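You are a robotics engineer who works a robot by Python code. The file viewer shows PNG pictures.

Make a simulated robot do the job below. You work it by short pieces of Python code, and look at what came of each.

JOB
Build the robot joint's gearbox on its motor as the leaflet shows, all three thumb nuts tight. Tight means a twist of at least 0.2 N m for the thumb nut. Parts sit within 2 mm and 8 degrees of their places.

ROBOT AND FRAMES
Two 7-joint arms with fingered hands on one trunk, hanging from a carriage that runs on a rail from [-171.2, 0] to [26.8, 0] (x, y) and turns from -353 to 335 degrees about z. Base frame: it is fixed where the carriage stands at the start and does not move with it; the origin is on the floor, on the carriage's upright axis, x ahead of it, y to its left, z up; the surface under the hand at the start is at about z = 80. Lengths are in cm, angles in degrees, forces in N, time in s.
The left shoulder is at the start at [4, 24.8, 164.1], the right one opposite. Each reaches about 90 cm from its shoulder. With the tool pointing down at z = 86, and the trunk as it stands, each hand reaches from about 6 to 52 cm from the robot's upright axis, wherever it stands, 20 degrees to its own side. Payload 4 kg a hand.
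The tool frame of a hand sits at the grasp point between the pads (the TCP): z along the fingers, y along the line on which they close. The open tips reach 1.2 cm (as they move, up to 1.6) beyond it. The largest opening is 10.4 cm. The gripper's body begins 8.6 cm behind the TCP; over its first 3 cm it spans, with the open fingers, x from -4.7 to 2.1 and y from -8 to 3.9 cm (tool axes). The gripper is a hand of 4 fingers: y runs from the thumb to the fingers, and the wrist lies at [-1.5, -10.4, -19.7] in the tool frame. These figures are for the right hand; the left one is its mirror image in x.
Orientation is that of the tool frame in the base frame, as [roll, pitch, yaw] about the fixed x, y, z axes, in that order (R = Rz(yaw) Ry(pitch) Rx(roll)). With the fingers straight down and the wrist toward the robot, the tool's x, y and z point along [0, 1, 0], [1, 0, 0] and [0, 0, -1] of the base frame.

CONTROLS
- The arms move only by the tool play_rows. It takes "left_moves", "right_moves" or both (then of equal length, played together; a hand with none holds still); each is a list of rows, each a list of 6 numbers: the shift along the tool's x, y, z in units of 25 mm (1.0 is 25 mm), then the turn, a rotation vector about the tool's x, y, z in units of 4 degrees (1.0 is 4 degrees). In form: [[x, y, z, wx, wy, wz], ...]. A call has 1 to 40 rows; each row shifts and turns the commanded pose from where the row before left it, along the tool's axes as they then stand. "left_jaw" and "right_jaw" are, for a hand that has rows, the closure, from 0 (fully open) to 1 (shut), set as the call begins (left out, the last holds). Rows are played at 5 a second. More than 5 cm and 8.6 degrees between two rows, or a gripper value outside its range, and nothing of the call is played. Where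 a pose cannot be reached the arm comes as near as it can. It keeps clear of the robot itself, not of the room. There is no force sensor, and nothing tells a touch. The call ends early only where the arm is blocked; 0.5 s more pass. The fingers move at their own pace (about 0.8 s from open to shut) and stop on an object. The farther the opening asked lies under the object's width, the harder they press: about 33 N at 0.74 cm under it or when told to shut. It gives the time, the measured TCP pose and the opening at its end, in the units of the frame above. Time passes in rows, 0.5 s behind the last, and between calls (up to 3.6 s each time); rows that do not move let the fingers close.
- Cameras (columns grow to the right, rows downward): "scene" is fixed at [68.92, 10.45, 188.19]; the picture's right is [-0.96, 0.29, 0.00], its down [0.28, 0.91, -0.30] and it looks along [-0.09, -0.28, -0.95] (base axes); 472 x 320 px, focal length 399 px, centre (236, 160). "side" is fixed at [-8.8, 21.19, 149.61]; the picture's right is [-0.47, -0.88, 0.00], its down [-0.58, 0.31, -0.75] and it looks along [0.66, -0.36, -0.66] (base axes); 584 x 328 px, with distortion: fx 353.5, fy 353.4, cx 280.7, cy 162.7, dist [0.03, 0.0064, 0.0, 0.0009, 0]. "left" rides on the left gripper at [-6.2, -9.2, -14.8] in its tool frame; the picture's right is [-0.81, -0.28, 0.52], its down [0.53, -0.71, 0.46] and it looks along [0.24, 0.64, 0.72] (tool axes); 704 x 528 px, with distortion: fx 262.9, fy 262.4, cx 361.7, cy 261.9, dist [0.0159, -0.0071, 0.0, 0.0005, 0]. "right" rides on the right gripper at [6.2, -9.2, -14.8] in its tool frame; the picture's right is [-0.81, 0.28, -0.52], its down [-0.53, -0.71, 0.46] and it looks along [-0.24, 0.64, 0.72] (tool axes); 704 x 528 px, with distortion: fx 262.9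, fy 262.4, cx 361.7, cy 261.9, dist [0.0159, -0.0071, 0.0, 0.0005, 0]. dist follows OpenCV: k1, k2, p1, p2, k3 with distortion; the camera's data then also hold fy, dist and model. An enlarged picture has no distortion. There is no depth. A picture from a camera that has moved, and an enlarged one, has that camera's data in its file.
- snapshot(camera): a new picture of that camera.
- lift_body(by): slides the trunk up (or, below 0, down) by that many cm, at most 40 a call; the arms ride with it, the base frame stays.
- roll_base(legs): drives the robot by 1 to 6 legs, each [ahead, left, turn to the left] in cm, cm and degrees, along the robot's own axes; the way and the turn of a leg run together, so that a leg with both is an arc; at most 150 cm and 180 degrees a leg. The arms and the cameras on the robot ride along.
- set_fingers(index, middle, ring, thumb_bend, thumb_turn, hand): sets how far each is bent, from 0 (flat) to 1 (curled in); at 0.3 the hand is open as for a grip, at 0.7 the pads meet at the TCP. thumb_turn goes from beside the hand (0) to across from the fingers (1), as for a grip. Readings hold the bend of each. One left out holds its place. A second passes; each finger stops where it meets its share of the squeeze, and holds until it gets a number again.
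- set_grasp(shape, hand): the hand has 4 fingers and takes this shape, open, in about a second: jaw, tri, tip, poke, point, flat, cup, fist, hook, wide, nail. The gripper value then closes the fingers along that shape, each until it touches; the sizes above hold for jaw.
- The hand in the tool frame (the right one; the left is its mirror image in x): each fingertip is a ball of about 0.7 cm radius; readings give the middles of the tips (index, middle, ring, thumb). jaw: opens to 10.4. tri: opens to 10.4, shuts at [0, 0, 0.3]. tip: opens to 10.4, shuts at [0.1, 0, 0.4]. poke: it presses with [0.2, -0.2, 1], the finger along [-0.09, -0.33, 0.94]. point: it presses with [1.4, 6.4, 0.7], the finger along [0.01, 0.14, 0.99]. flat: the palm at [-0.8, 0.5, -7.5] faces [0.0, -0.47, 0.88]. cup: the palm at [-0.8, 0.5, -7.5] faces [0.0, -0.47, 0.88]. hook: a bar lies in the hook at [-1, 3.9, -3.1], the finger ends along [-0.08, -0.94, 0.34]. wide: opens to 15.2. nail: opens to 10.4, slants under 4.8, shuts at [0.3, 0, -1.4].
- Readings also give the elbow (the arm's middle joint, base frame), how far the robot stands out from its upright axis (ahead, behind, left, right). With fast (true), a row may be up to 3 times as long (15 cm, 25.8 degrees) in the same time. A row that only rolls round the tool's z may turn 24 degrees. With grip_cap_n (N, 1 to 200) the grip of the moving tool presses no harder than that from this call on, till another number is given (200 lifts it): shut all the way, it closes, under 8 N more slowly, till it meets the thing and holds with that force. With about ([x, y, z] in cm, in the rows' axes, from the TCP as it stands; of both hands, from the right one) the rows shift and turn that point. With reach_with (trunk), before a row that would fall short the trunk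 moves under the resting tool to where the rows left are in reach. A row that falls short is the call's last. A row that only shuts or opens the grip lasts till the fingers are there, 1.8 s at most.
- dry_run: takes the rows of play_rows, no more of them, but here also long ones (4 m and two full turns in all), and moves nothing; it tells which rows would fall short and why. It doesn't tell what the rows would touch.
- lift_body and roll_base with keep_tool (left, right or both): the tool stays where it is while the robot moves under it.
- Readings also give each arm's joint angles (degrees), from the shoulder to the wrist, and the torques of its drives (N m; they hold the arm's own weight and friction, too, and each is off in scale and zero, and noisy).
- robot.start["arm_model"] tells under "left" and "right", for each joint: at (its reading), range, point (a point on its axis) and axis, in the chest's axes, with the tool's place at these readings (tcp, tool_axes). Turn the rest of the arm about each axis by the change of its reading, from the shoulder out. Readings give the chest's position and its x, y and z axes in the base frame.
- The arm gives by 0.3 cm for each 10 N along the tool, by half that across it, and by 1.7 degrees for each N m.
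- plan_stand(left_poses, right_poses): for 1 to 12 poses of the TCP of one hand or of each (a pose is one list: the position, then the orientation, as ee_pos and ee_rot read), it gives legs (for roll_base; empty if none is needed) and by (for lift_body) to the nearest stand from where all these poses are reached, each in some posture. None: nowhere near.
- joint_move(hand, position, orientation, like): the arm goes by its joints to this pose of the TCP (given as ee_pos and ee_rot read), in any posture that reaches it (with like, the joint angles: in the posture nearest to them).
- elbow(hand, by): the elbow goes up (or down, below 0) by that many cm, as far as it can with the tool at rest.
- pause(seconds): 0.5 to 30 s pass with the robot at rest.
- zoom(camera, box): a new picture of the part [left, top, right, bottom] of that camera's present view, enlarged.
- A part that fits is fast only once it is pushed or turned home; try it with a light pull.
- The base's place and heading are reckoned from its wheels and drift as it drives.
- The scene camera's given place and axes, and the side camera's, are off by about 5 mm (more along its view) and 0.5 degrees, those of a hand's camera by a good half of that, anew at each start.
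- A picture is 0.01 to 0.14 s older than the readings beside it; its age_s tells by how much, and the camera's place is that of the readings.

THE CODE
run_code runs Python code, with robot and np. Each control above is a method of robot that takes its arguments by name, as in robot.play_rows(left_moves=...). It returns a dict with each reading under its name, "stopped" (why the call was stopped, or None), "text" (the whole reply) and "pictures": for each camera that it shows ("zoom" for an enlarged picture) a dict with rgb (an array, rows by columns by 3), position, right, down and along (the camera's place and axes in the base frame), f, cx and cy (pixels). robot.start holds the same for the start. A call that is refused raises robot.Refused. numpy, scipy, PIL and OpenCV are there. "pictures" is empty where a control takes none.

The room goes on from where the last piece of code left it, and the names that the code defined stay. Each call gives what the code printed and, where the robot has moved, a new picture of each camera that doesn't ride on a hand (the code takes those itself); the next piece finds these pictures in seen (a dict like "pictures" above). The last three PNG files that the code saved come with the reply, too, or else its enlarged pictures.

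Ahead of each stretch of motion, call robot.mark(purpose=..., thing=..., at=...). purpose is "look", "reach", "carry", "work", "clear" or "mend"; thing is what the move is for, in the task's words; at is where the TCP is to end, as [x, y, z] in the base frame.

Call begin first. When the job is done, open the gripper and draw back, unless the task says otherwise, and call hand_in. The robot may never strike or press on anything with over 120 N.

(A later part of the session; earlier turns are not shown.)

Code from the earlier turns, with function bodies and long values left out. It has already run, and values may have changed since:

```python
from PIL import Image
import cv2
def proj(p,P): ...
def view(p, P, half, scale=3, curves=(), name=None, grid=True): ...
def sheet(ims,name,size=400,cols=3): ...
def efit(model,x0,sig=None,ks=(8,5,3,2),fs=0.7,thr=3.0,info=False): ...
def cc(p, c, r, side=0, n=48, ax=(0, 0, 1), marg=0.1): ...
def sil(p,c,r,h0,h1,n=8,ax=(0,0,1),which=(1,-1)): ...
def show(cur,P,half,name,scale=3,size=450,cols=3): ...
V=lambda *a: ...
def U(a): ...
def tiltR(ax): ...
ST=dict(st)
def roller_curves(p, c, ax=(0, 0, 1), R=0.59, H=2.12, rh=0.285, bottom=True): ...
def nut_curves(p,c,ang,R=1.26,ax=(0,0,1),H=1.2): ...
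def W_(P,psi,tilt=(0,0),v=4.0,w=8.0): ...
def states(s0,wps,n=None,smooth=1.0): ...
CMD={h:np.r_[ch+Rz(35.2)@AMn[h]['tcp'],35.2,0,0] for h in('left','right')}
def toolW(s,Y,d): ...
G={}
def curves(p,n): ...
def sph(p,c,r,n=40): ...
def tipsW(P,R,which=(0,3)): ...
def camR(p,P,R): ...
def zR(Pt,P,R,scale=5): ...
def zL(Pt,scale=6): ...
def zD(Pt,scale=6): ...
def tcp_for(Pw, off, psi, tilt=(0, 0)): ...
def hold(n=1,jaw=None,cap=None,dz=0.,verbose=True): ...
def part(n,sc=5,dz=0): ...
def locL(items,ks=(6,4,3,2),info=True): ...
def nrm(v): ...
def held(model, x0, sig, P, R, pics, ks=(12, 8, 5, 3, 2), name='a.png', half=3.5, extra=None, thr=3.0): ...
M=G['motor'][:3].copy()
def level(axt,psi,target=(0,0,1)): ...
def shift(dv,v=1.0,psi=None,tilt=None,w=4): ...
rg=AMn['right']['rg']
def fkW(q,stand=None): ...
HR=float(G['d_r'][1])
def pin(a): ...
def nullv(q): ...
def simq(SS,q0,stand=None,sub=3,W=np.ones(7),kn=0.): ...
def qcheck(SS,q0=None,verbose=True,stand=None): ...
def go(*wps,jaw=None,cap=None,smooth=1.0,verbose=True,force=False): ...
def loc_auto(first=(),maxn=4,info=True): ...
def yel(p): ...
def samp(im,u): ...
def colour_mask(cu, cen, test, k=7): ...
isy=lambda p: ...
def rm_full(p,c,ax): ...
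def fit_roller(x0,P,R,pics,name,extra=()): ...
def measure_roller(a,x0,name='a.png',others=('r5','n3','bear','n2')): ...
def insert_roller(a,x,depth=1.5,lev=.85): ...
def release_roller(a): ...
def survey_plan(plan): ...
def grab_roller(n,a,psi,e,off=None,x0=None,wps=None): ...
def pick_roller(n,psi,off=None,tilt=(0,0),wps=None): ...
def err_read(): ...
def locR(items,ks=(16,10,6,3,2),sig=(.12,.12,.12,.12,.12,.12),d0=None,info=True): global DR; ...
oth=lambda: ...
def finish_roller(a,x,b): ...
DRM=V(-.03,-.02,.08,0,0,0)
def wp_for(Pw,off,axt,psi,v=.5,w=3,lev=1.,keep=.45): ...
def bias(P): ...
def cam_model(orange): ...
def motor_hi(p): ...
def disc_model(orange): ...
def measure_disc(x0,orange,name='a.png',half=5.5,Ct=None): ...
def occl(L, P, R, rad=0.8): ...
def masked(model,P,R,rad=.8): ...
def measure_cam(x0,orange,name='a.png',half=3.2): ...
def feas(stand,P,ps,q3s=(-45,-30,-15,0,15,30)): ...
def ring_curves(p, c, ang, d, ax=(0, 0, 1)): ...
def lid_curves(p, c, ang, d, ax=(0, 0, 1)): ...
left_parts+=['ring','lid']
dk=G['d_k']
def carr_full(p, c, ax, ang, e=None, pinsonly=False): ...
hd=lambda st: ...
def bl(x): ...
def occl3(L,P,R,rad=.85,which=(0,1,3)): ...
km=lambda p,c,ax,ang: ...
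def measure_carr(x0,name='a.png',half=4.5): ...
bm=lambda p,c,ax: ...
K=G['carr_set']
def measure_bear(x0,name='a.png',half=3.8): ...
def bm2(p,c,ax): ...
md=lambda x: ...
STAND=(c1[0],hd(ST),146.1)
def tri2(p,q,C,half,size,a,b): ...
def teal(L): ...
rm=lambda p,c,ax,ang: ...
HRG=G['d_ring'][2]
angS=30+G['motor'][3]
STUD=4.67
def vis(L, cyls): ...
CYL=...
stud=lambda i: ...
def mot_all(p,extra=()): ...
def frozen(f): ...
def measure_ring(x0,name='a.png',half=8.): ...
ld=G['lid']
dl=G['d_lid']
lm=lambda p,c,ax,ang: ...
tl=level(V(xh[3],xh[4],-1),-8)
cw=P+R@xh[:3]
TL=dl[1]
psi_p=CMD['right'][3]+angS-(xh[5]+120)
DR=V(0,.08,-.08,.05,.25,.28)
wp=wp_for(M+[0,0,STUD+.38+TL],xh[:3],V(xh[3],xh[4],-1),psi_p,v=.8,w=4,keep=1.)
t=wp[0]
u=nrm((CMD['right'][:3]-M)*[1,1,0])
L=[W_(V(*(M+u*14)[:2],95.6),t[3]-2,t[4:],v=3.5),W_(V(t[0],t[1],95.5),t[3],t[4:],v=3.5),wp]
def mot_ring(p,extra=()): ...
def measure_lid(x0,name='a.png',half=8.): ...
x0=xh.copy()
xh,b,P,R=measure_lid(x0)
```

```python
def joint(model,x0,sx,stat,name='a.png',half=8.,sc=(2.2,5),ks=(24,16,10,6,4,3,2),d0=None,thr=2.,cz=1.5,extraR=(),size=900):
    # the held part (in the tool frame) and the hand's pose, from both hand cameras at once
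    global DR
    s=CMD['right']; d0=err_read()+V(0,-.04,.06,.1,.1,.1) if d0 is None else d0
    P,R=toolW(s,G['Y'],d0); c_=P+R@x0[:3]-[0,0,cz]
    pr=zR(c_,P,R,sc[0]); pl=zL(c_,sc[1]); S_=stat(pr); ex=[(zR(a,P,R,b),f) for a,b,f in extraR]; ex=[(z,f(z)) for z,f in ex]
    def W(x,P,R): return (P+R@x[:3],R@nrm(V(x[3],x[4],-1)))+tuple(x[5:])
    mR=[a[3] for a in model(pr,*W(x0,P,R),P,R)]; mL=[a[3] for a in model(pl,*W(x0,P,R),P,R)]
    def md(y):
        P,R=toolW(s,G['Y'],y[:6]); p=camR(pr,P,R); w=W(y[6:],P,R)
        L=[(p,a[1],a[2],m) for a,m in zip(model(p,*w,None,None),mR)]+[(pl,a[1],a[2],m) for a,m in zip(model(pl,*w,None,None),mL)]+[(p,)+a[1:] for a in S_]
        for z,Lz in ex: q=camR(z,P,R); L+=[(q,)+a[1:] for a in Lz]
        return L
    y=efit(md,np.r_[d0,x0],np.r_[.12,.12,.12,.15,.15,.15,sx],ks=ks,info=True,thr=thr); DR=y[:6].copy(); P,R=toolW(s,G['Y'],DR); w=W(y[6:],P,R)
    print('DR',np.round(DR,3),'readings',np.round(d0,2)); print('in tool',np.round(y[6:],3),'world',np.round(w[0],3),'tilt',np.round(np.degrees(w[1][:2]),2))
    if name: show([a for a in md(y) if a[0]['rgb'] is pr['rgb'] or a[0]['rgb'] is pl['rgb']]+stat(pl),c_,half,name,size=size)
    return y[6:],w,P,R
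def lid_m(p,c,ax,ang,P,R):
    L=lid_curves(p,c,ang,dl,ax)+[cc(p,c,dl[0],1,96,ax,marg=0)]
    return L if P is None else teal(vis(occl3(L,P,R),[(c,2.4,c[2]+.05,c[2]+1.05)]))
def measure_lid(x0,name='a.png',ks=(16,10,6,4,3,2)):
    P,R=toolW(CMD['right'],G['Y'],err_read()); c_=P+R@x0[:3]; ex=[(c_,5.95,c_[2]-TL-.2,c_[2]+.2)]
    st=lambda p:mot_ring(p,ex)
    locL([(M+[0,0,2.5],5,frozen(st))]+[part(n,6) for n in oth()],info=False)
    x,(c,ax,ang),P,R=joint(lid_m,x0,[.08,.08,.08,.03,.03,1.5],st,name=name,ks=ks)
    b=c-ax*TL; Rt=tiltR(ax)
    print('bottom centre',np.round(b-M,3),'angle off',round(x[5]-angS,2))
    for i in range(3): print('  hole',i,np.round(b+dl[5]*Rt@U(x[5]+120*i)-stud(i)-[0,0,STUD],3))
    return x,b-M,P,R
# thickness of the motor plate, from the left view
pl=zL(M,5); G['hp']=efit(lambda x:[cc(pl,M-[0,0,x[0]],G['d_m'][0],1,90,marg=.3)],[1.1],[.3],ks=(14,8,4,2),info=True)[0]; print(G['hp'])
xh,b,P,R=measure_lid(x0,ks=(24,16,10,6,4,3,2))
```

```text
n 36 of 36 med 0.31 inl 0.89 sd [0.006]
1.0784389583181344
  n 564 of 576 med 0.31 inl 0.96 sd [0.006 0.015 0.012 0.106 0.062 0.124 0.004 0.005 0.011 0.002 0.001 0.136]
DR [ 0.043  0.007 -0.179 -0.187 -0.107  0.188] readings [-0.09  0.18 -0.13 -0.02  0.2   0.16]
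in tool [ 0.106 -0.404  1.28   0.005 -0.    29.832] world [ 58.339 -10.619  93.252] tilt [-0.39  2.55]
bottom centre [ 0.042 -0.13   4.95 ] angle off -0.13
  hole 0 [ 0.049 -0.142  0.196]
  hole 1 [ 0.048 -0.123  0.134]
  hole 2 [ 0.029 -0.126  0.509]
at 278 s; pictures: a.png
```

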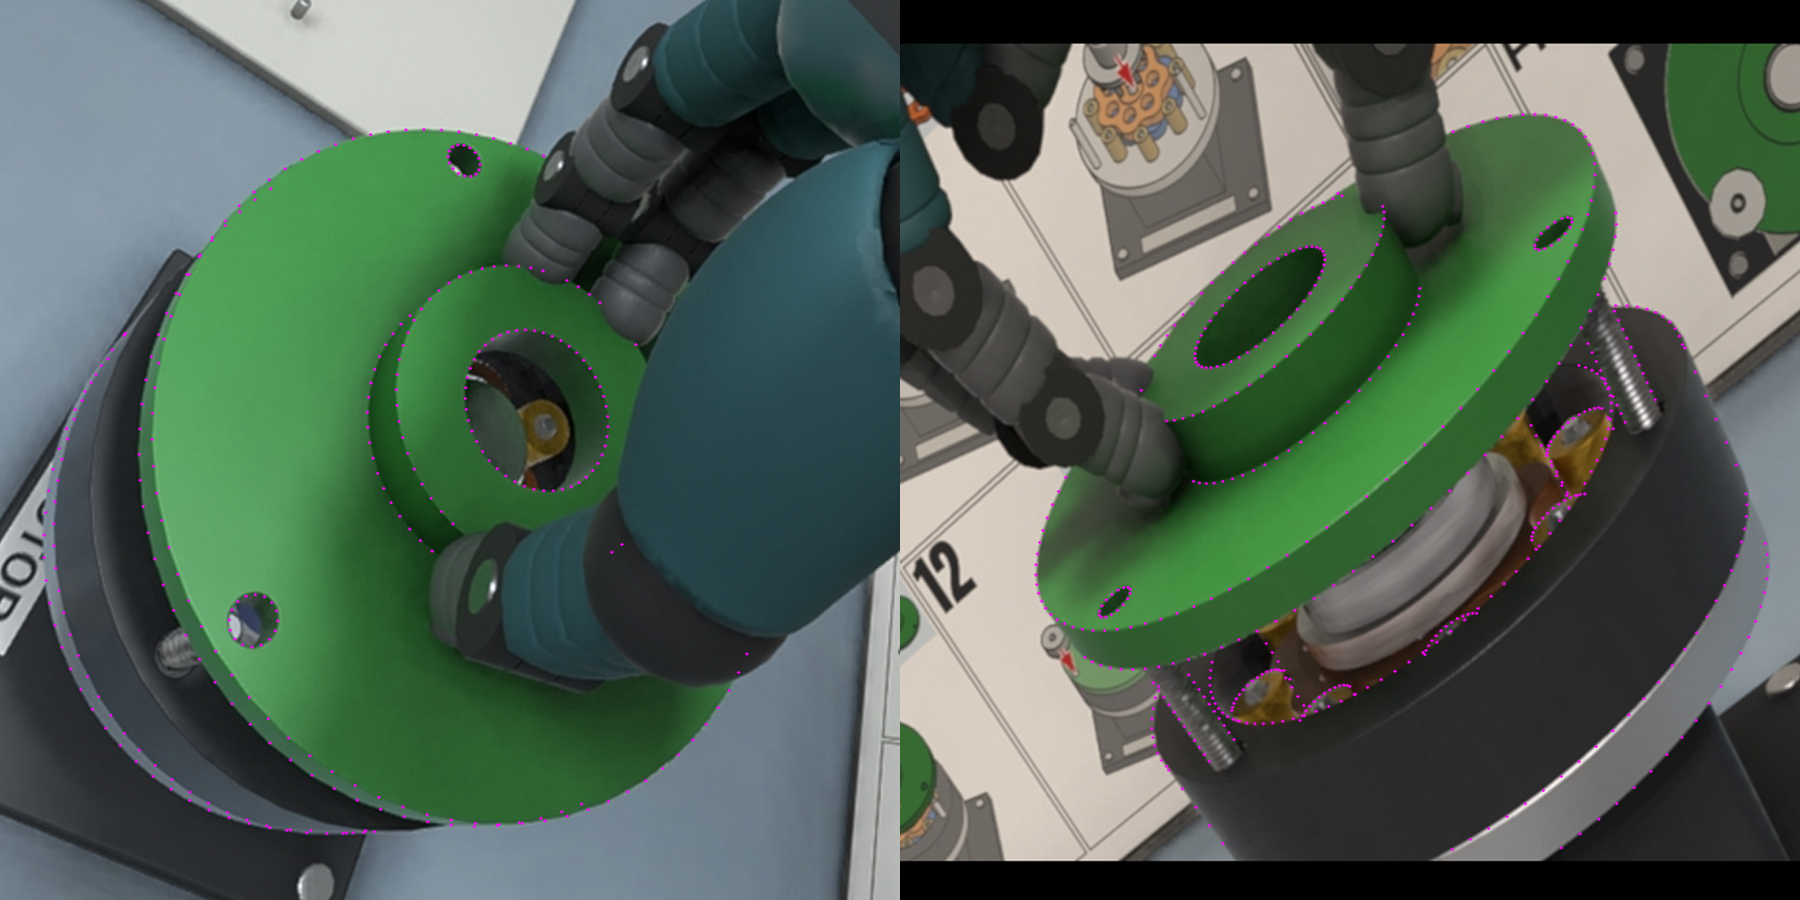

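```python
wp=wp_for(M+[0,0,STUD+.16+TL],xh[:3],V(xh[3],xh[4],-1),CMD['right'][3]+.12,v=.15,w=1.3,lev=1.,keep=1.); print(wp[0]-CMD['right'])
go(wp,smooth=.3)
xh,b,P,R=measure_lid(xh)
```

```text
[-0.02815485  0.03995975 -0.12550757  0.12        2.55097409  0.37894232]
t 279.3 cmd [ 58.66 -10.71  94.59  -0.63   0.47   0.11] err [-0.08  0.12 -0.13  0.33 -0.07  0.09] w 3.9 tips [0.92, 2.57, 0.47] [0.01, -3.27, 0.29] q [-7.2, 13.6, -23.3, 107.2, -11.4, -64.3, 37.0] elb [18.6, -30.84, 114.09] chest z 146.04
  n 558 of 570 med 0.31 inl 0.96 sd [0.006 0.015 0.013 0.109 0.063 0.125 0.004 0.005 0.012 0.002 0.001 0.139]
DR [-0.041  0.064 -0.126 -0.146 -0.08   0.462] readings [-0.08  0.08 -0.07  0.03  0.19  0.43]
in tool [ 0.094 -0.408  1.272  0.014  0.003 30.255] world [ 58.213 -10.478  93.195] tilt [0.18 0.47]
bottom centre [-0.091  0.038  4.891] angle off 0.29
  hole 0 [-0.103  0.061  0.186]
  hole 1 [-0.104  0.016  0.214]
  hole 2 [-0.065  0.038  0.264]
at 279 s; pictures: scene, side, a.png
```

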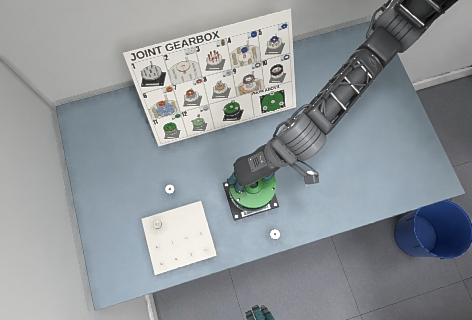

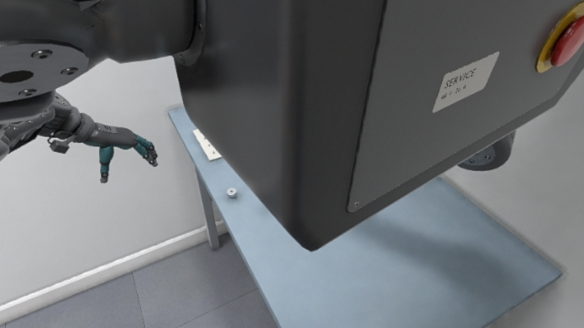

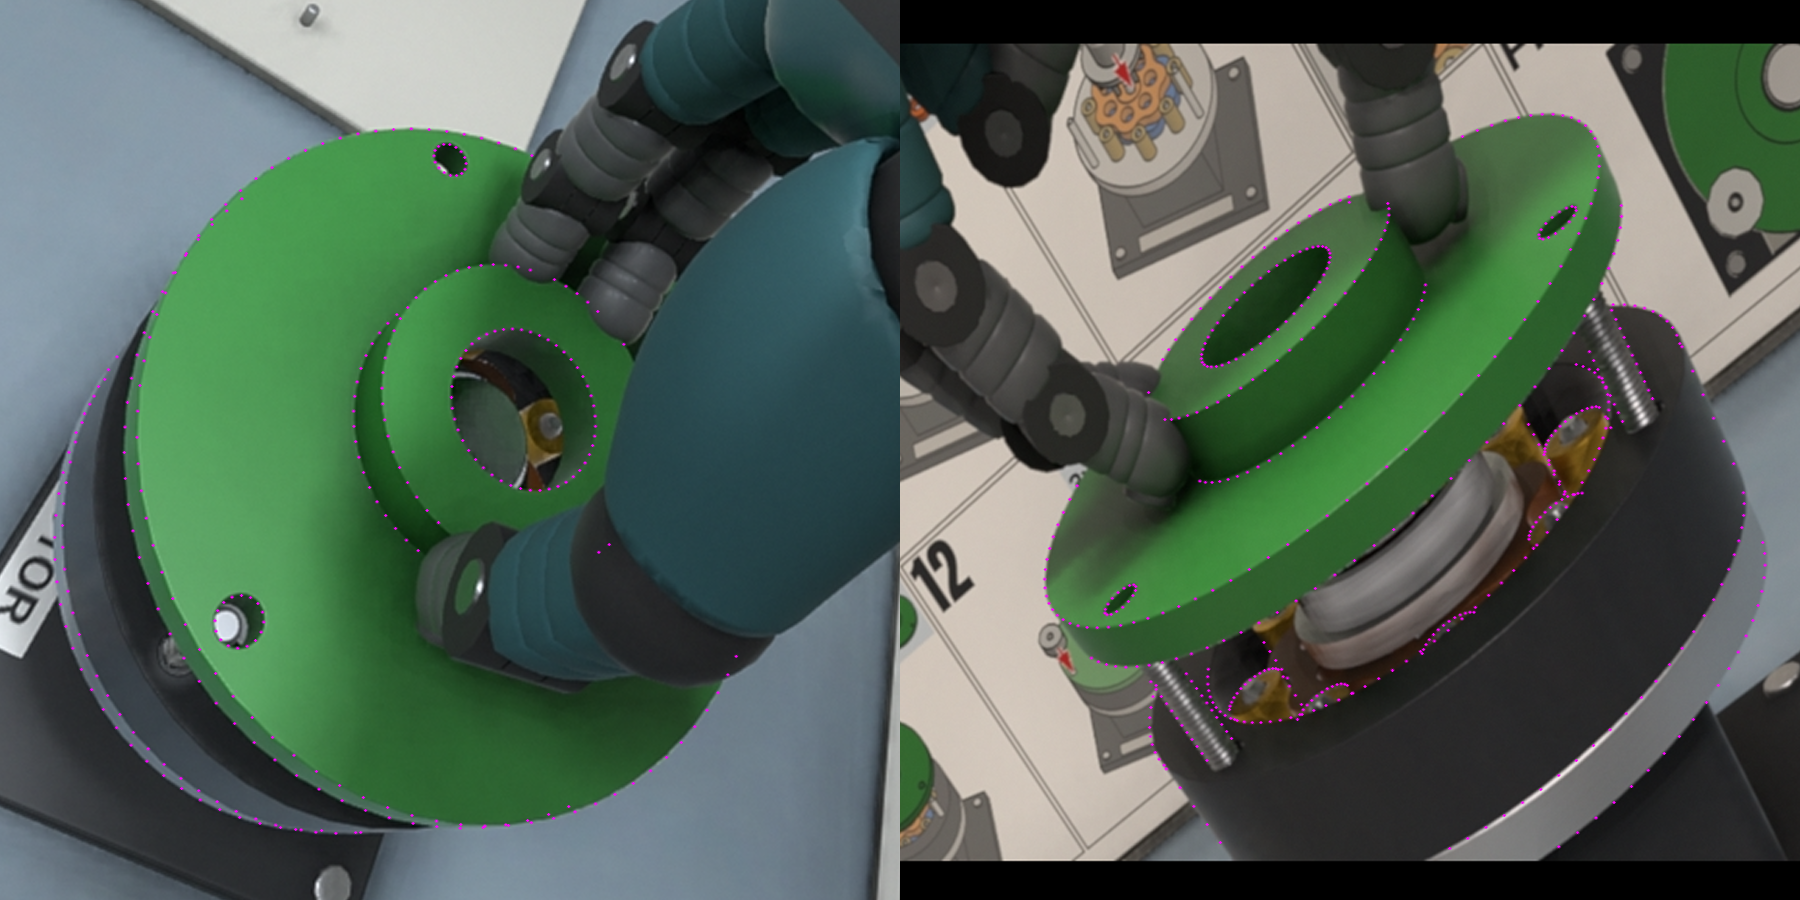

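```python
go(shift([.035,-.03,-.15],v=.15,psi=CMD['right'][3]-.2),shift([.035,-.03,-.75],v=.22,psi=CMD['right'][3]-.2),smooth=.3)
xh,b,P,R=measure_lid(xh)
```

```text
t 280.4 cmd [ 58.69 -10.74  93.84  -0.83   0.47   0.11] err [-0.16  0.15 -0.11  0.53 -0.17  0.09] w 3.88 tips [0.92, 2.57, 0.47] [0.01, -3.27, 0.29] q [-7.3, 13.4, -23.4, 106.0, -11.7, -63.2, 37.4] elb [18.31, -30.47, 114.29] chest z 146.04
  n 556 of 570 med 0.31 inl 0.98 sd [0.006 0.014 0.012 0.108 0.069 0.124 0.004 0.005 0.011 0.002 0.001 0.138]
DR [-0.041  0.075 -0.064 -0.172 -0.148  0.675] readings [-0.16  0.11 -0.05 -0.07  0.19  0.63]
in tool [ 0.083 -0.399  1.281  0.011  0.001 30.174] world [ 58.259 -10.51   92.497] tilt [0.01 0.3 ]
bottom centre [-0.043  0.009  4.194] angle off 0.21
  hole 0 [-0.052  0.026 -0.49 ]
  hole 1 [-0.053 -0.007 -0.489]
  hole 2 [-0.024  0.008 -0.448]
at 280 s; pictures: scene, side, a.png
```

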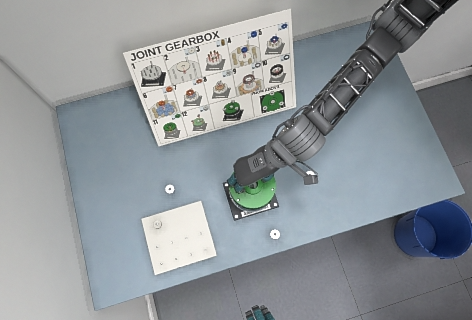

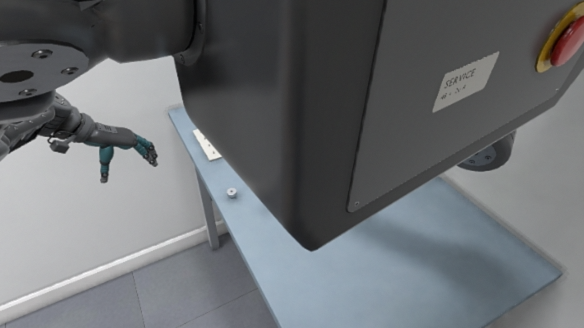

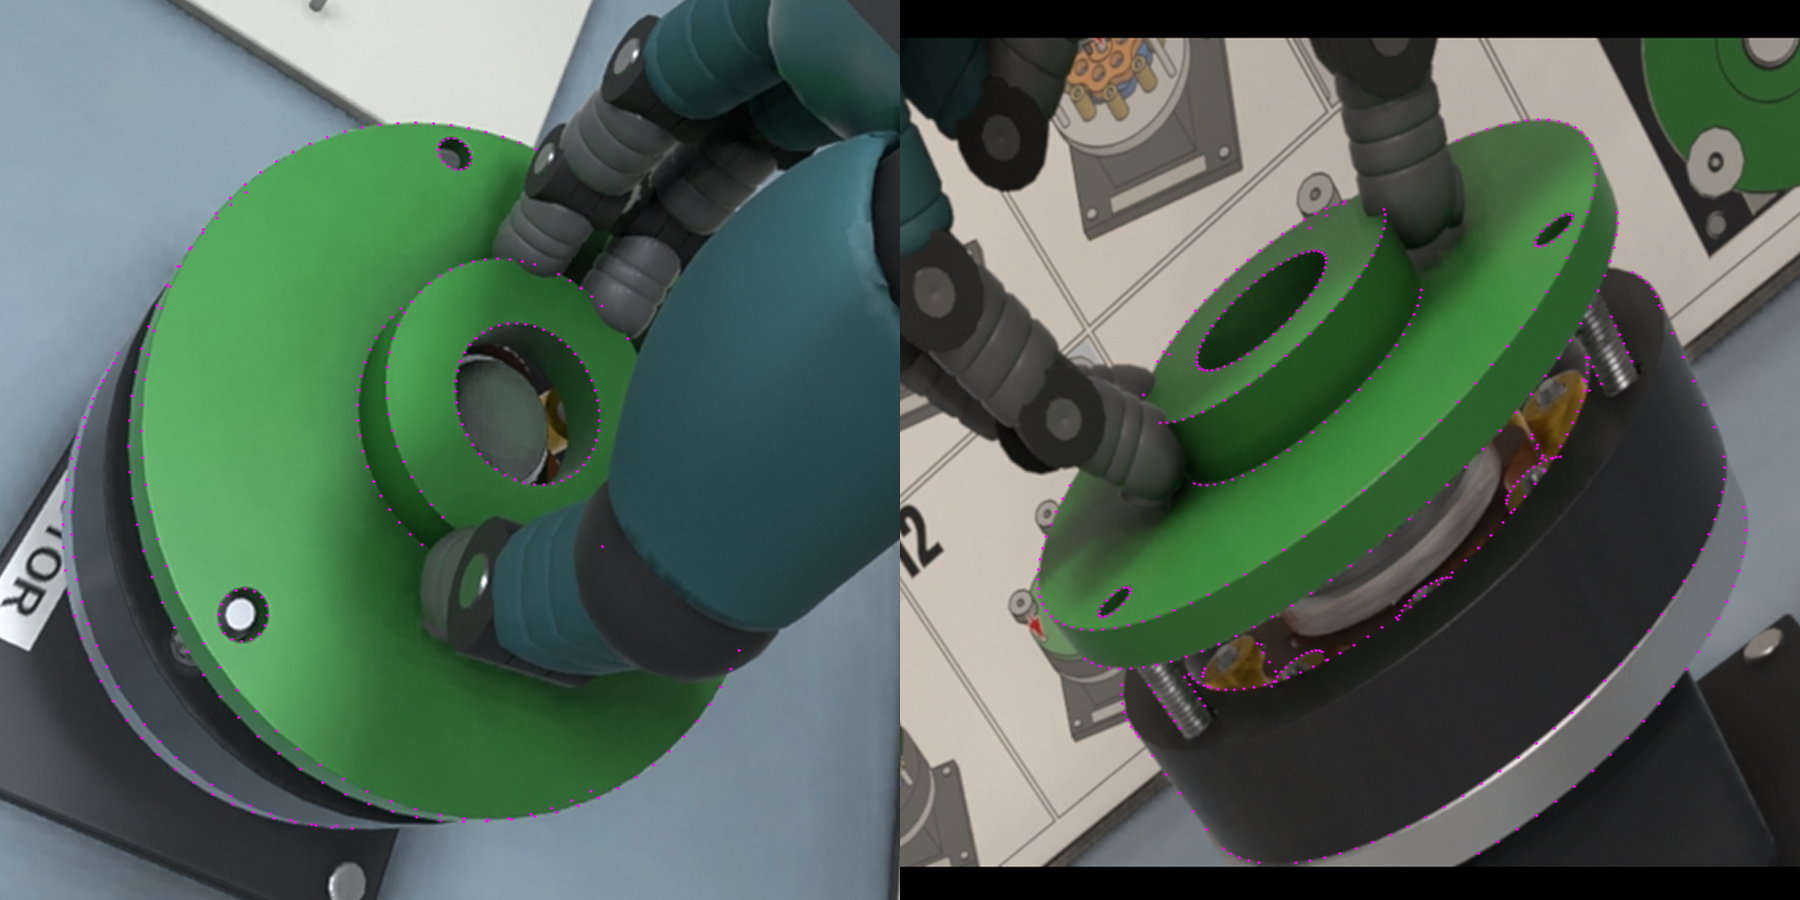

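```python
go(shift([.04,.02,-.3],v=.25),shift([.04,.02,-1.72],v=.28),smooth=.4)
xh,b,P,R=measure_lid(xh)
```

```text
t 282.3 cmd [ 58.73 -10.72  92.12  -0.83   0.47   0.11] err [-0.03  0.22 -0.07  0.53 -0.07 -0.01] w 3.77 tips [0.89, 2.33, 0.46] [0.08, -3.1, 0.31] q [-7.2, 13.0, -23.6, 103.1, -12.5, -60.5, 38.1] elb [18.38, -30.31, 114.21] chest z 146.05
  n 623 of 658 med 0.4 inl 0.9 sd [0.006 0.007 0.012 0.101 0.084 0.074 0.004 0.005 0.012 0.002 0.002 0.128]
DR [ 0.014  0.102 -0.038 -0.24  -0.229  0.717] readings [-0.03  0.18 -0.01  0.03  0.09  0.63]
in tool [ 0.075 -0.408  1.267  0.001  0.003 30.362] world [ 58.346 -10.471  90.816] tilt [ 0.03 -0.19]
bottom centre [0.044 0.055 2.513] angle off 0.4
  hole 0 [ 0.027  0.086 -2.151]
  hole 1 [ 0.025  0.024 -2.146]
  hole 2 [ 0.08   0.054 -2.174]
at 282 s; pictures: scene, side, a.png
```

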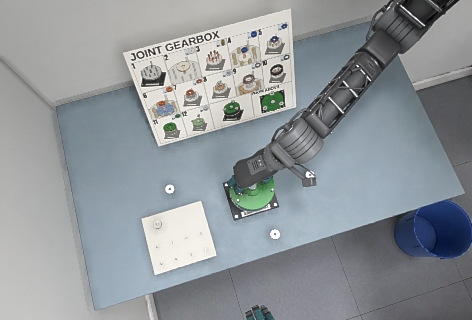

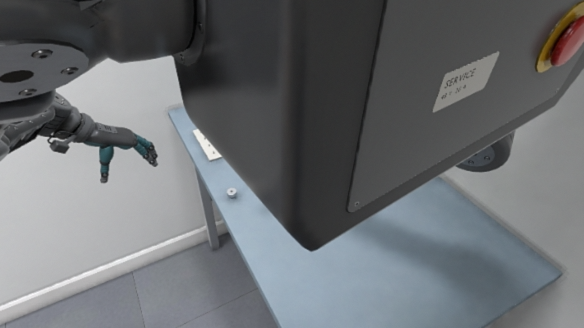

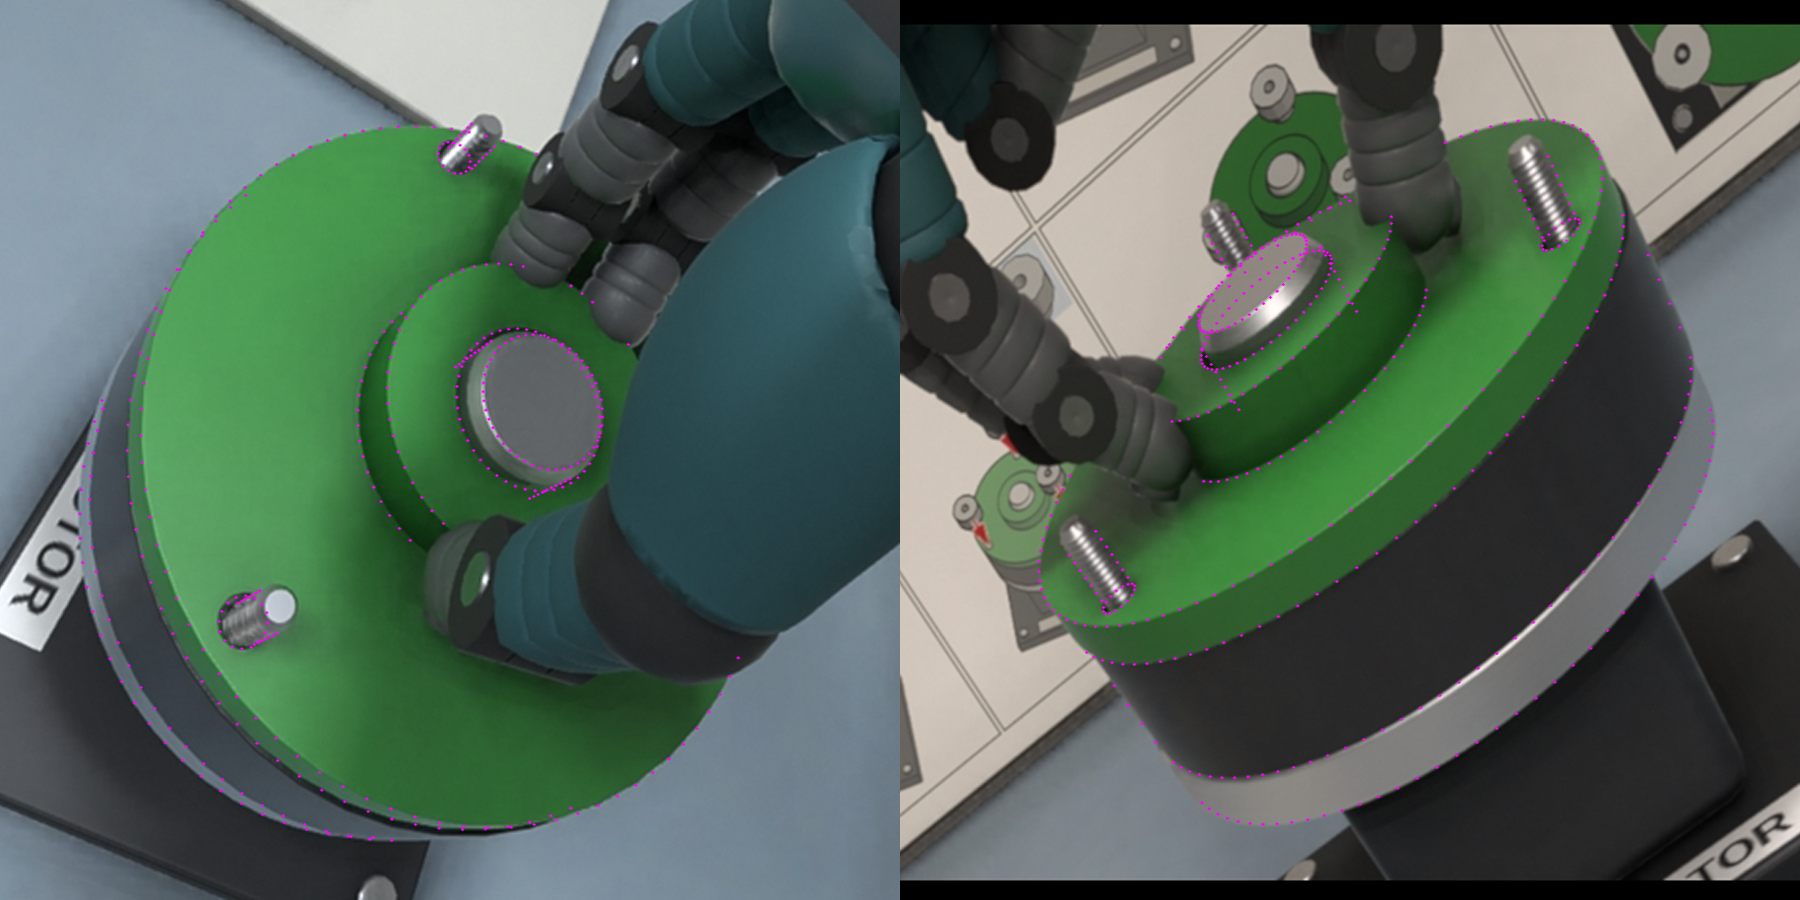

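```python
G['lid_set']=np.r_[M+[.03,.04,HRG+TL],angS]
print(G['n1'],G['n2'],G['n3'],G['d_n'],ST["right joints allow a turn about the tool's z of"])
n3=G['n3'][:3]
a=zL(n3-[0,0,1]); b_=zL(stud(1)+[0,0,4]); c_=zD(n3-[0,0,1])
ims=[view(a,n3-[0,0,1],2.2,4,[q[1][q[3]] for q in curves(a,'n3')]),view(b_,stud(1)+[0,0,4],1.2,6),view(c_,n3-[0,0,1],2.2,4)]
z=robot.zoom(camera='left',box=[255,50,372,138])['pictures']['zoom']['rgb']
sheet(ims,'a.png',600,3); Image.fromarray(z).save('b.png')
# thread pitch along the stud
zs=np.linspace(3.4,4.5,400); u=proj(b_,stud(1)+zs[:,None]*[0,0,1]+.2*nrm((b_['position']-stud(1))*[1,1,0])).astype(np.float32)
pr=cv2.remap(b_['rgb'].mean(2).astype(np.float32),u[:,0][None],u[:,1][None],cv2.INTER_CUBIC)[0]; pr-=np.polyval(np.polyfit(zs,pr,3),zs)
ps_=np.linspace(.07,.3,200); am=[abs((pr*np.exp(2j*np.pi*zs/p_)).sum()) for p_ in ps_]; print('pitch',ps_[int(np.argmax(am))])
```

```text
[ 79.17836691 -18.3605012   82.09135955   8.91647306] [ 40.95997344 -10.69069962  82.09380375   8.67961435] [55.50213108  1.85976249 82.08404258 28.17128626] [1.29543743 1.1768657 ] [50.0, -230.0]
pitch 0.10005025125628142
at 282 s; pictures: a.png, b.png
```

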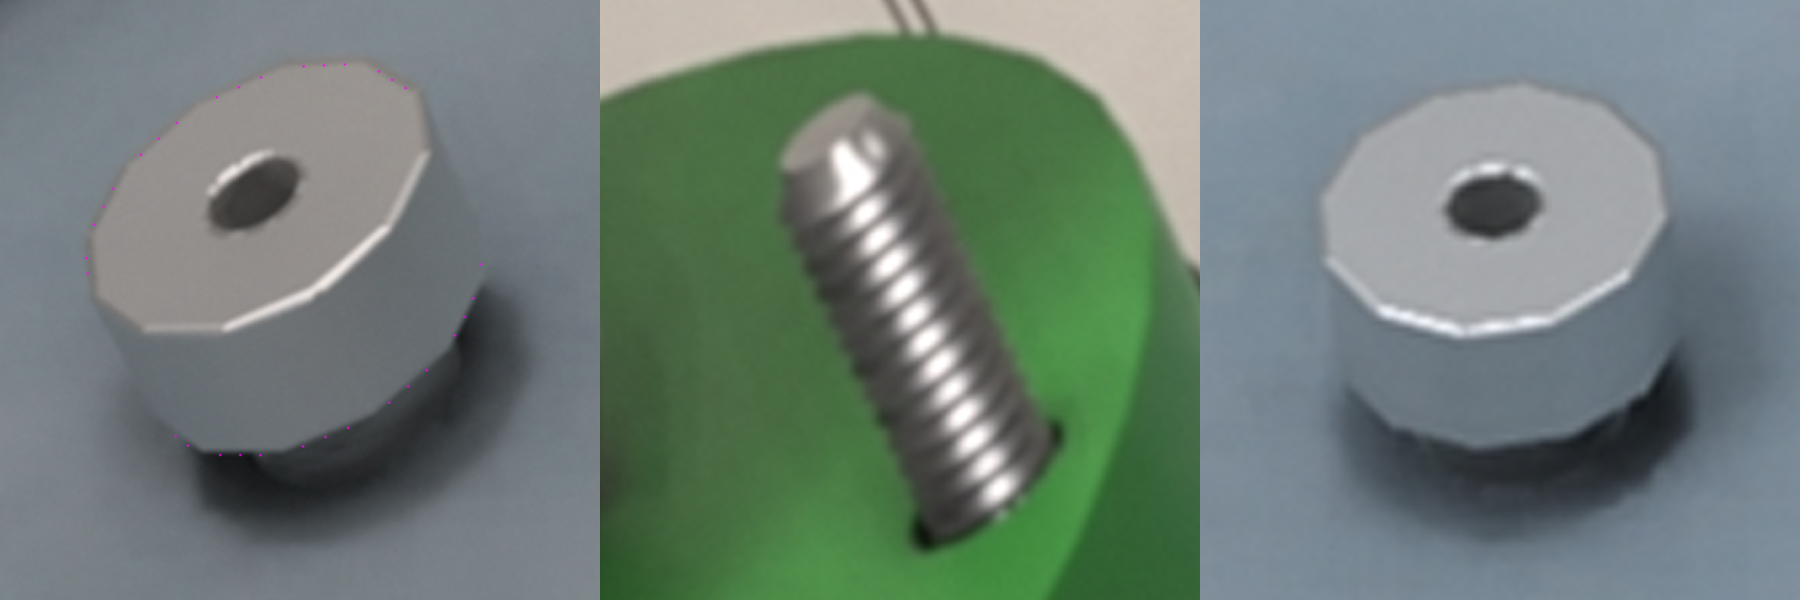

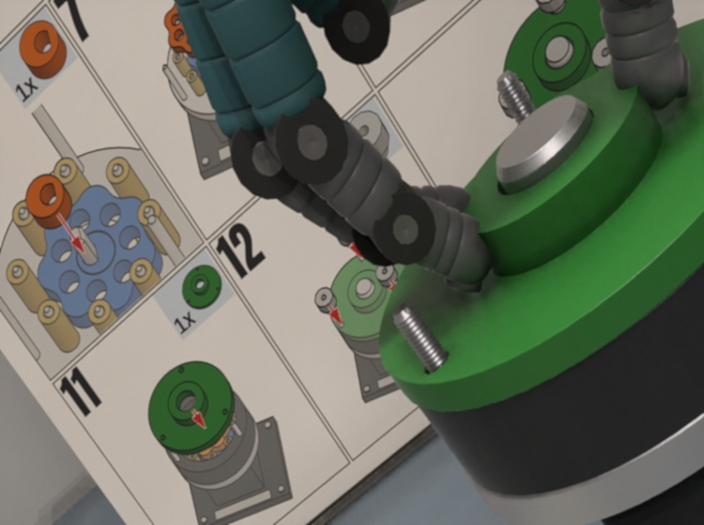

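```python
def sweep(st,Pn,q,lo,hi,n=3,s0=None):
    s=CMD['right'] if s0 is None else s0
    SS=states(s,[W_(Pn,0)]); Q,e=simq(SS,q,stand=st,kn=.01); q=Q[-1]; cur_=0
    for k in range(n):
        for tgt in(hi,lo):
            SS=states(np.r_[Pn,cur_,0,0],[W_(Pn,tgt,w=14)]); Q,e=simq(SS,q,stand=st,kn=.01); q=Q[-1]; cur_=tgt
            if k in(0,n-1):
                el=np.array([fkW(a,st)[2][3] for a in Q]); m=np.minimum(Q-rg[:,0],rg[:,1]-Q).min(0)
                print('  ',k,tgt,np.round(q).astype(int),'margins',np.round(m).astype(int),'elbow y',int(el[:,1].min()),'step',int(np.abs(np.diff(Q,axis=0)).max()),'err',round(e.max(),2))
for i in range(3):
    print('stud',i); sweep(STAND,stud(i)+[0,0,5.6],np.array(ST['right_joint angles']),-40,160)
```

```text
stud 0
   0 160 [  49   13  -62   42   80  -95 -131] margins [67 33 85 40 81 20 41] elbow y -38 step 18 err 0.0
   0 -40 [  5  -2 -25  88 -35 -82  74] margins [68 21 85 40 81 20 41] elbow y -39 step 19 err 0.0
   2 160 [  51   14  -69   42   86  -93 -131] margins [71 24 78 40 75 22 41] elbow y -40 step 21 err 0.0
   2 -40 [  8   4 -32  88 -28 -85  79] margins [73 27 78 40 75 22 41] elbow y -40 step 22 err 0.0
stud 1
   0 160 [  41   27  -68   73   84  -90 -115] margins [53 35 79 33 79 25 57] elbow y -43 step 18 err 0.0
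   0 -40 [-10  -2 -28 101 -41 -83  75] margins [55 21 79 33 79 25 57] elbow y -43 step 19 err 0.0
   2 160 [  45   28  -75   73   89  -86 -115] margins [58 26 72 33 73 29 57] elbow y -44 step 21 err 0.0
   2 -40 [ -5   6 -35 101 -35 -88  81] margins [60 29 72 33 73 27 57] elbow y -44 step 22 err 0.0
stud 2
   0 160 [  41   30  -62   65   83  -95 -127] margins [56 43 85 36 76 20 45] elbow y -45 step 20 err 0.0
   0 -40 [ -7   6 -21 102 -31 -80  70] margins [57 29 85 36 76 20 45] elbow y -46 step 21 err 0.0
   2 160 [  45   32  -69   65   88  -91 -126] margins [60 34 78 36 70 24 46] elbow y -47 step 23 err 0.0
   2 -40 [ -3  14 -28 102 -25 -84  78] margins [62 37 78 36 71 24 46] elbow y -47 step 24 err 0.0
at 282 s; pictures: none, as the robot has not moved
```

```python
robot.mark(purpose='clear',thing='green lid',at=[58.7,-10.7,95.0])
hold(1,jaw=0.42)
go(shift([0,0,2.8],v=1.6,tilt=(0,0)),smooth=.6)
LT=G['lid_set']; zl=LT[2]
CYL+=[(LT,5.73,zl-TL,zl-.04),(LT,2.45,zl,zl+dl[3]-.04)]
def nut_full(p,c,ax,ang,P=None,R=None,rc=None):
    # c: middle of the knob's top
    a=nrm(np.array(ax,float)); dn=G['d_n']; rc=G.get('rc',.8) if rc is None else rc
    L=nut_curves(p,c,ang,dn[0],a,dn[1]); L.append((p,L[0][1],L[0][2],~L[0][3])); L.append(cc(p,c,G.get('rh',.36),0,24,a))
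    L2=[sil(p,c,rc,-HN+.1,-dn[1]-.1,6,a),cc(p,c-a*HN,rc,1,32,a,marg=.2)]
    if P is None: return L+L2
    return teal(occl3(L+vis(L2,[(c,1.3,c[2]-dn[1]-.03,c[2])]),P,R,.8))
HN=2.06
def asm(p,extra=()):
    # the closed gearbox, for placing a hand camera
    L=lid_curves(p,LT[:3],angS,dl)[:5]+[cc(p,LT[:3],dl[0],1,96,marg=0),cc(p,K,dk[0],0,48),cc(p,M-[0,0,G['hp']],G['d_m'][0],1,90,marg=.2),cc(p,M,G['d_ring'][0],1,90,marg=.3)]
    L+=[sil(p,stud(i),.29,3.45,4.35,8) for i in range(3) if i not in nuts_on]
    return teal(vis(L,CYL+[(stud(i),1.35,zl,zl+nuts_on[i]) for i in nuts_on]+list(extra)))
nuts_on={}
psi_n=10.
Pg=tcp_for(n3,(0,.03,-.08),psi_n)
robot.mark(purpose='reach',thing='thumb nut',at=[float(v) for v in np.round(Pg,1)])
L=[W_(V(Pg[0]+.2,Pg[1]-.3,94.2),psi_n,v=3.5),W_(Pg+[0,0,1.8],psi_n,v=3.)]
qcheck(states(CMD['right'],L))
go(*L,jaw=0.64)
pl=zL(M+[0,0,2],5); locL([(M+[0,0,2],5,frozen(asm))]+[part('n2',6)])
P,R=toolW(CMD['right'],G['Y'],err_read()); x0=np.r_[R.T@(n3-P),0,0,G['n3'][3]]
P,R=locR([(n3,6,lambda p:nut_full(p,n3,(0,0,1),G['n3'][3],P,R)[:4])],sig=(.15,.15,.12,.1,.1,.1))
print('nut in tool',R.T@(n3-P),ST['right_fingertips'])
ps=[zR(n3,P,R,6),zL(n3),zD(n3)]; tp=tipsW(P,R,(0,1,3))
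ims=show(sum([nut_full(z,n3,(0,0,1),G['n3'][3],P,R)+[sph(z,t,.7) for t in tp] for z in ps],[]),n3,3.5,'a.png',size=650)
```

```text
t 283.6 cmd [ 58.73 -10.72  92.12  -0.83   0.47   0.11] err [-0.07  0.16 -0.14  0.43 -0.17  0.09] w 6.24 tips [0.86, 3.83, 0.36] [-0.03, -4.03, 0.38] q [-7.2, 13.0, -23.6, 103.0, -12.5, -60.4, 38.1] elb [18.38, -30.31, 114.21] chest z 146.04
t 284.6 cmd [ 58.73 -10.72  94.92  -0.83   0.     0.  ] err [-0.07  0.14 -0.   -0.07 -0.09  0.4 ] w 6.09 tips [0.85, 3.65, 0.43] [-0.05, -3.77, 0.31] q [-7.0, 13.0, -23.3, 107.4, -12.2, -65.4, 36.9] elb [18.37, -30.31, 114.21] chest z 146.04
ok  end [ -1   4 -37  82 -23 -49  45] j1min -7 j2 3 13 j4 81 107 |j5| 23 j6 -65 -49 |j7| 44 elbow y -30 step 5 rows 10
t 287.0 cmd [55.47  1.79 83.8  10.    0.    0.  ] err [-0.17  0.14 -0.15  0.2   0.01  0.51] w 3.7 tips [0.83, 2.64, 0.45] [0.01, -2.57, 0.28] q [5.1, 10.6, -47.5, 81.4, -18.7, -52.2, 54.7] elb [23.74, -27.53, 113.78] chest z 146.06
  n 303 of 417 med 0.36 inl 0.9 sd [0.034 0.027 0.027 0.044 0.023 0.054]
L1 [-0.044 -0.327  0.004  0.239 -0.137 -0.621]
  n 69 of 71 med 0.27 inl 0.81 sd [0.016 0.008 0.026 0.095 0.095 0.099]
DR [-0.176 -0.004 -0.28  -0.002  0.499  0.205] from readings [-0.21  0.12 -0.1   0.01  0.51  0.2 ]
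nut in tool [-0.02923124  0.21648265  1.43819765] [[0.83, 2.64, 0.45], [-0.93, 2.56, 0.39], [-2.5, -0.73, -5.42], [0.01, -2.57, 0.28]]
at 287 s; pictures: scene, side, a.png
```

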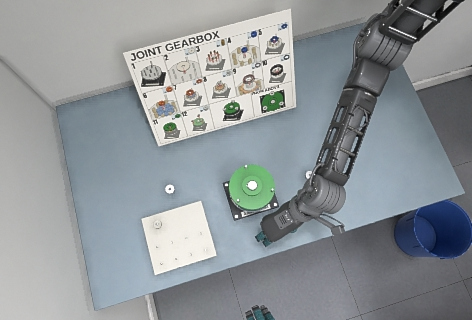

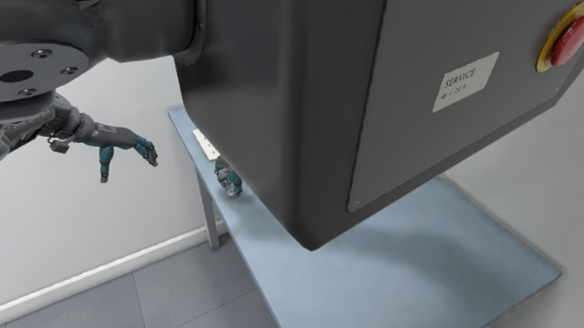

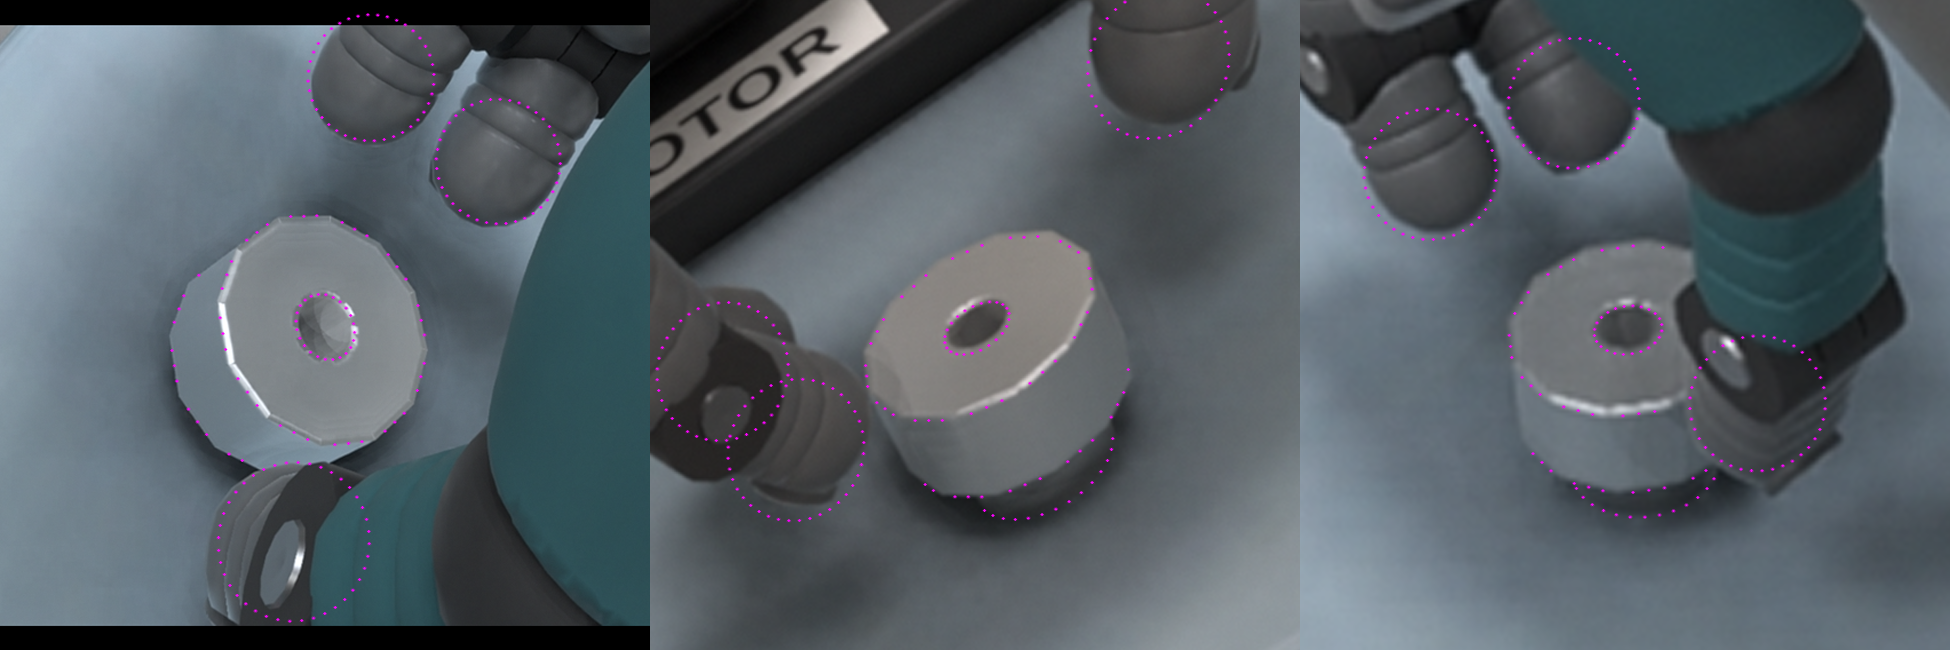

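```python
e=R@V(-.07,.33,0); e[2]=0
go(shift(e+[0,0,-.6],v=.6),shift(e+[0,0,-1.68],v=.6),smooth=.5)
P,R=toolW(CMD['right'],G['Y'],err_read()+V(0,-.1,0,0,0,0))
P,R=locR([(n3,6,lambda p:nut_full(p,n3,(0,0,1),G['n3'][3],P,R)[:4])],sig=(.15,.15,.05,.1,.1,.1),d0=err_read()+V(0,-.1,0,0,0,0))
x0=np.r_[R.T@(n3-P),0,0,G['n3'][3]]; print(x0)
hold(1,jaw=1.0,cap=6); print(ST['right_fingertips'])
robot.mark(purpose='carry',thing='thumb nut',at=[53.8,-7.9,93.8])
go(shift([0,0,2.5],v=1.),smooth=.6)
left_parts.remove('n3')
xh,w,P,R=joint(nut_full,x0,[.2,.2,.1,.05,.05,8],lambda p:[],half=3.,sc=(6,6),cz=.8,ks=(20,12,8,5,3,2),size=700,d0=err_read()+V(0,-.1,0,0,0,0))
```

```text
t 288.1 cmd [55.81  1.78 82.12 10.    0.    0.  ] err [-0.09  0.2  -0.04  0.2  -0.09  0.49] w 3.7 tips [0.83, 2.64, 0.45] [0.01, -2.57, 0.28] q [6.1, 9.1, -47.4, 76.7, -19.7, -49.3, 55.7] elb [24.32, -26.53, 114.06] chest z 146.06
  n 59 of 66 med 0.62 inl 0.81 sd [0.018 0.008 0.028 0.096 0.096 0.1  ]
DR [-0.073  0.169 -0.136 -0.078  0.52   0.202] from readings [-0.13  0.18  0.01 -0.09  0.49  0.2 ]
[-0.10902432 -0.25938949 -0.09358033  0.          0.         28.17128626]
t 289.4 cmd [55.81  1.78 82.12 10.    0.    0.  ] err [-0.1   0.2  -0.02  0.2   0.01  0.51] w 1.77 tips [0.89, 1.33, 0.44] [-0.08, -2.12, 0.28] q [6.1, 9.2, -47.4, 76.7, -19.7, -49.3, 55.7] elb [24.32, -26.53, 114.06] chest z 146.06
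[[0.89, 1.33, 0.44], [-0.85, 1.69, 0.39], [-2.5, -0.73, -5.42], [-0.08, -2.12, 0.28]]
t 290.7 cmd [55.81  1.78 84.62 10.    0.    0.  ] err [-0.17  0.15 -0.28  0.2   0.01  0.51] w 1.63 tips [0.87, 1.29, 0.38] [0.07, -1.8, 0.33] q [5.8, 11.1, -47.9, 82.5, -17.6, -53.4, 54.3] elb [24.33, -27.44, 114.14] chest z 146.04
  n 110 of 126 med 0.44 inl 0.72 sd [0.029 0.079 0.064 0.144 0.145 0.15  0.014 0.023 0.036 0.005 0.006 1.087]
DR [-0.09   0.14  -0.289  0.021  0.515  0.202] readings [-0.17  0.05 -0.28  0.01  0.51  0.2 ]
in tool [-0.214 -0.177 -0.181 -0.004  0.003 27.698] world [55.586  1.742 84.517] tilt [ 0.75 -0.21]
at 291 s; pictures: scene, side, a.png
```

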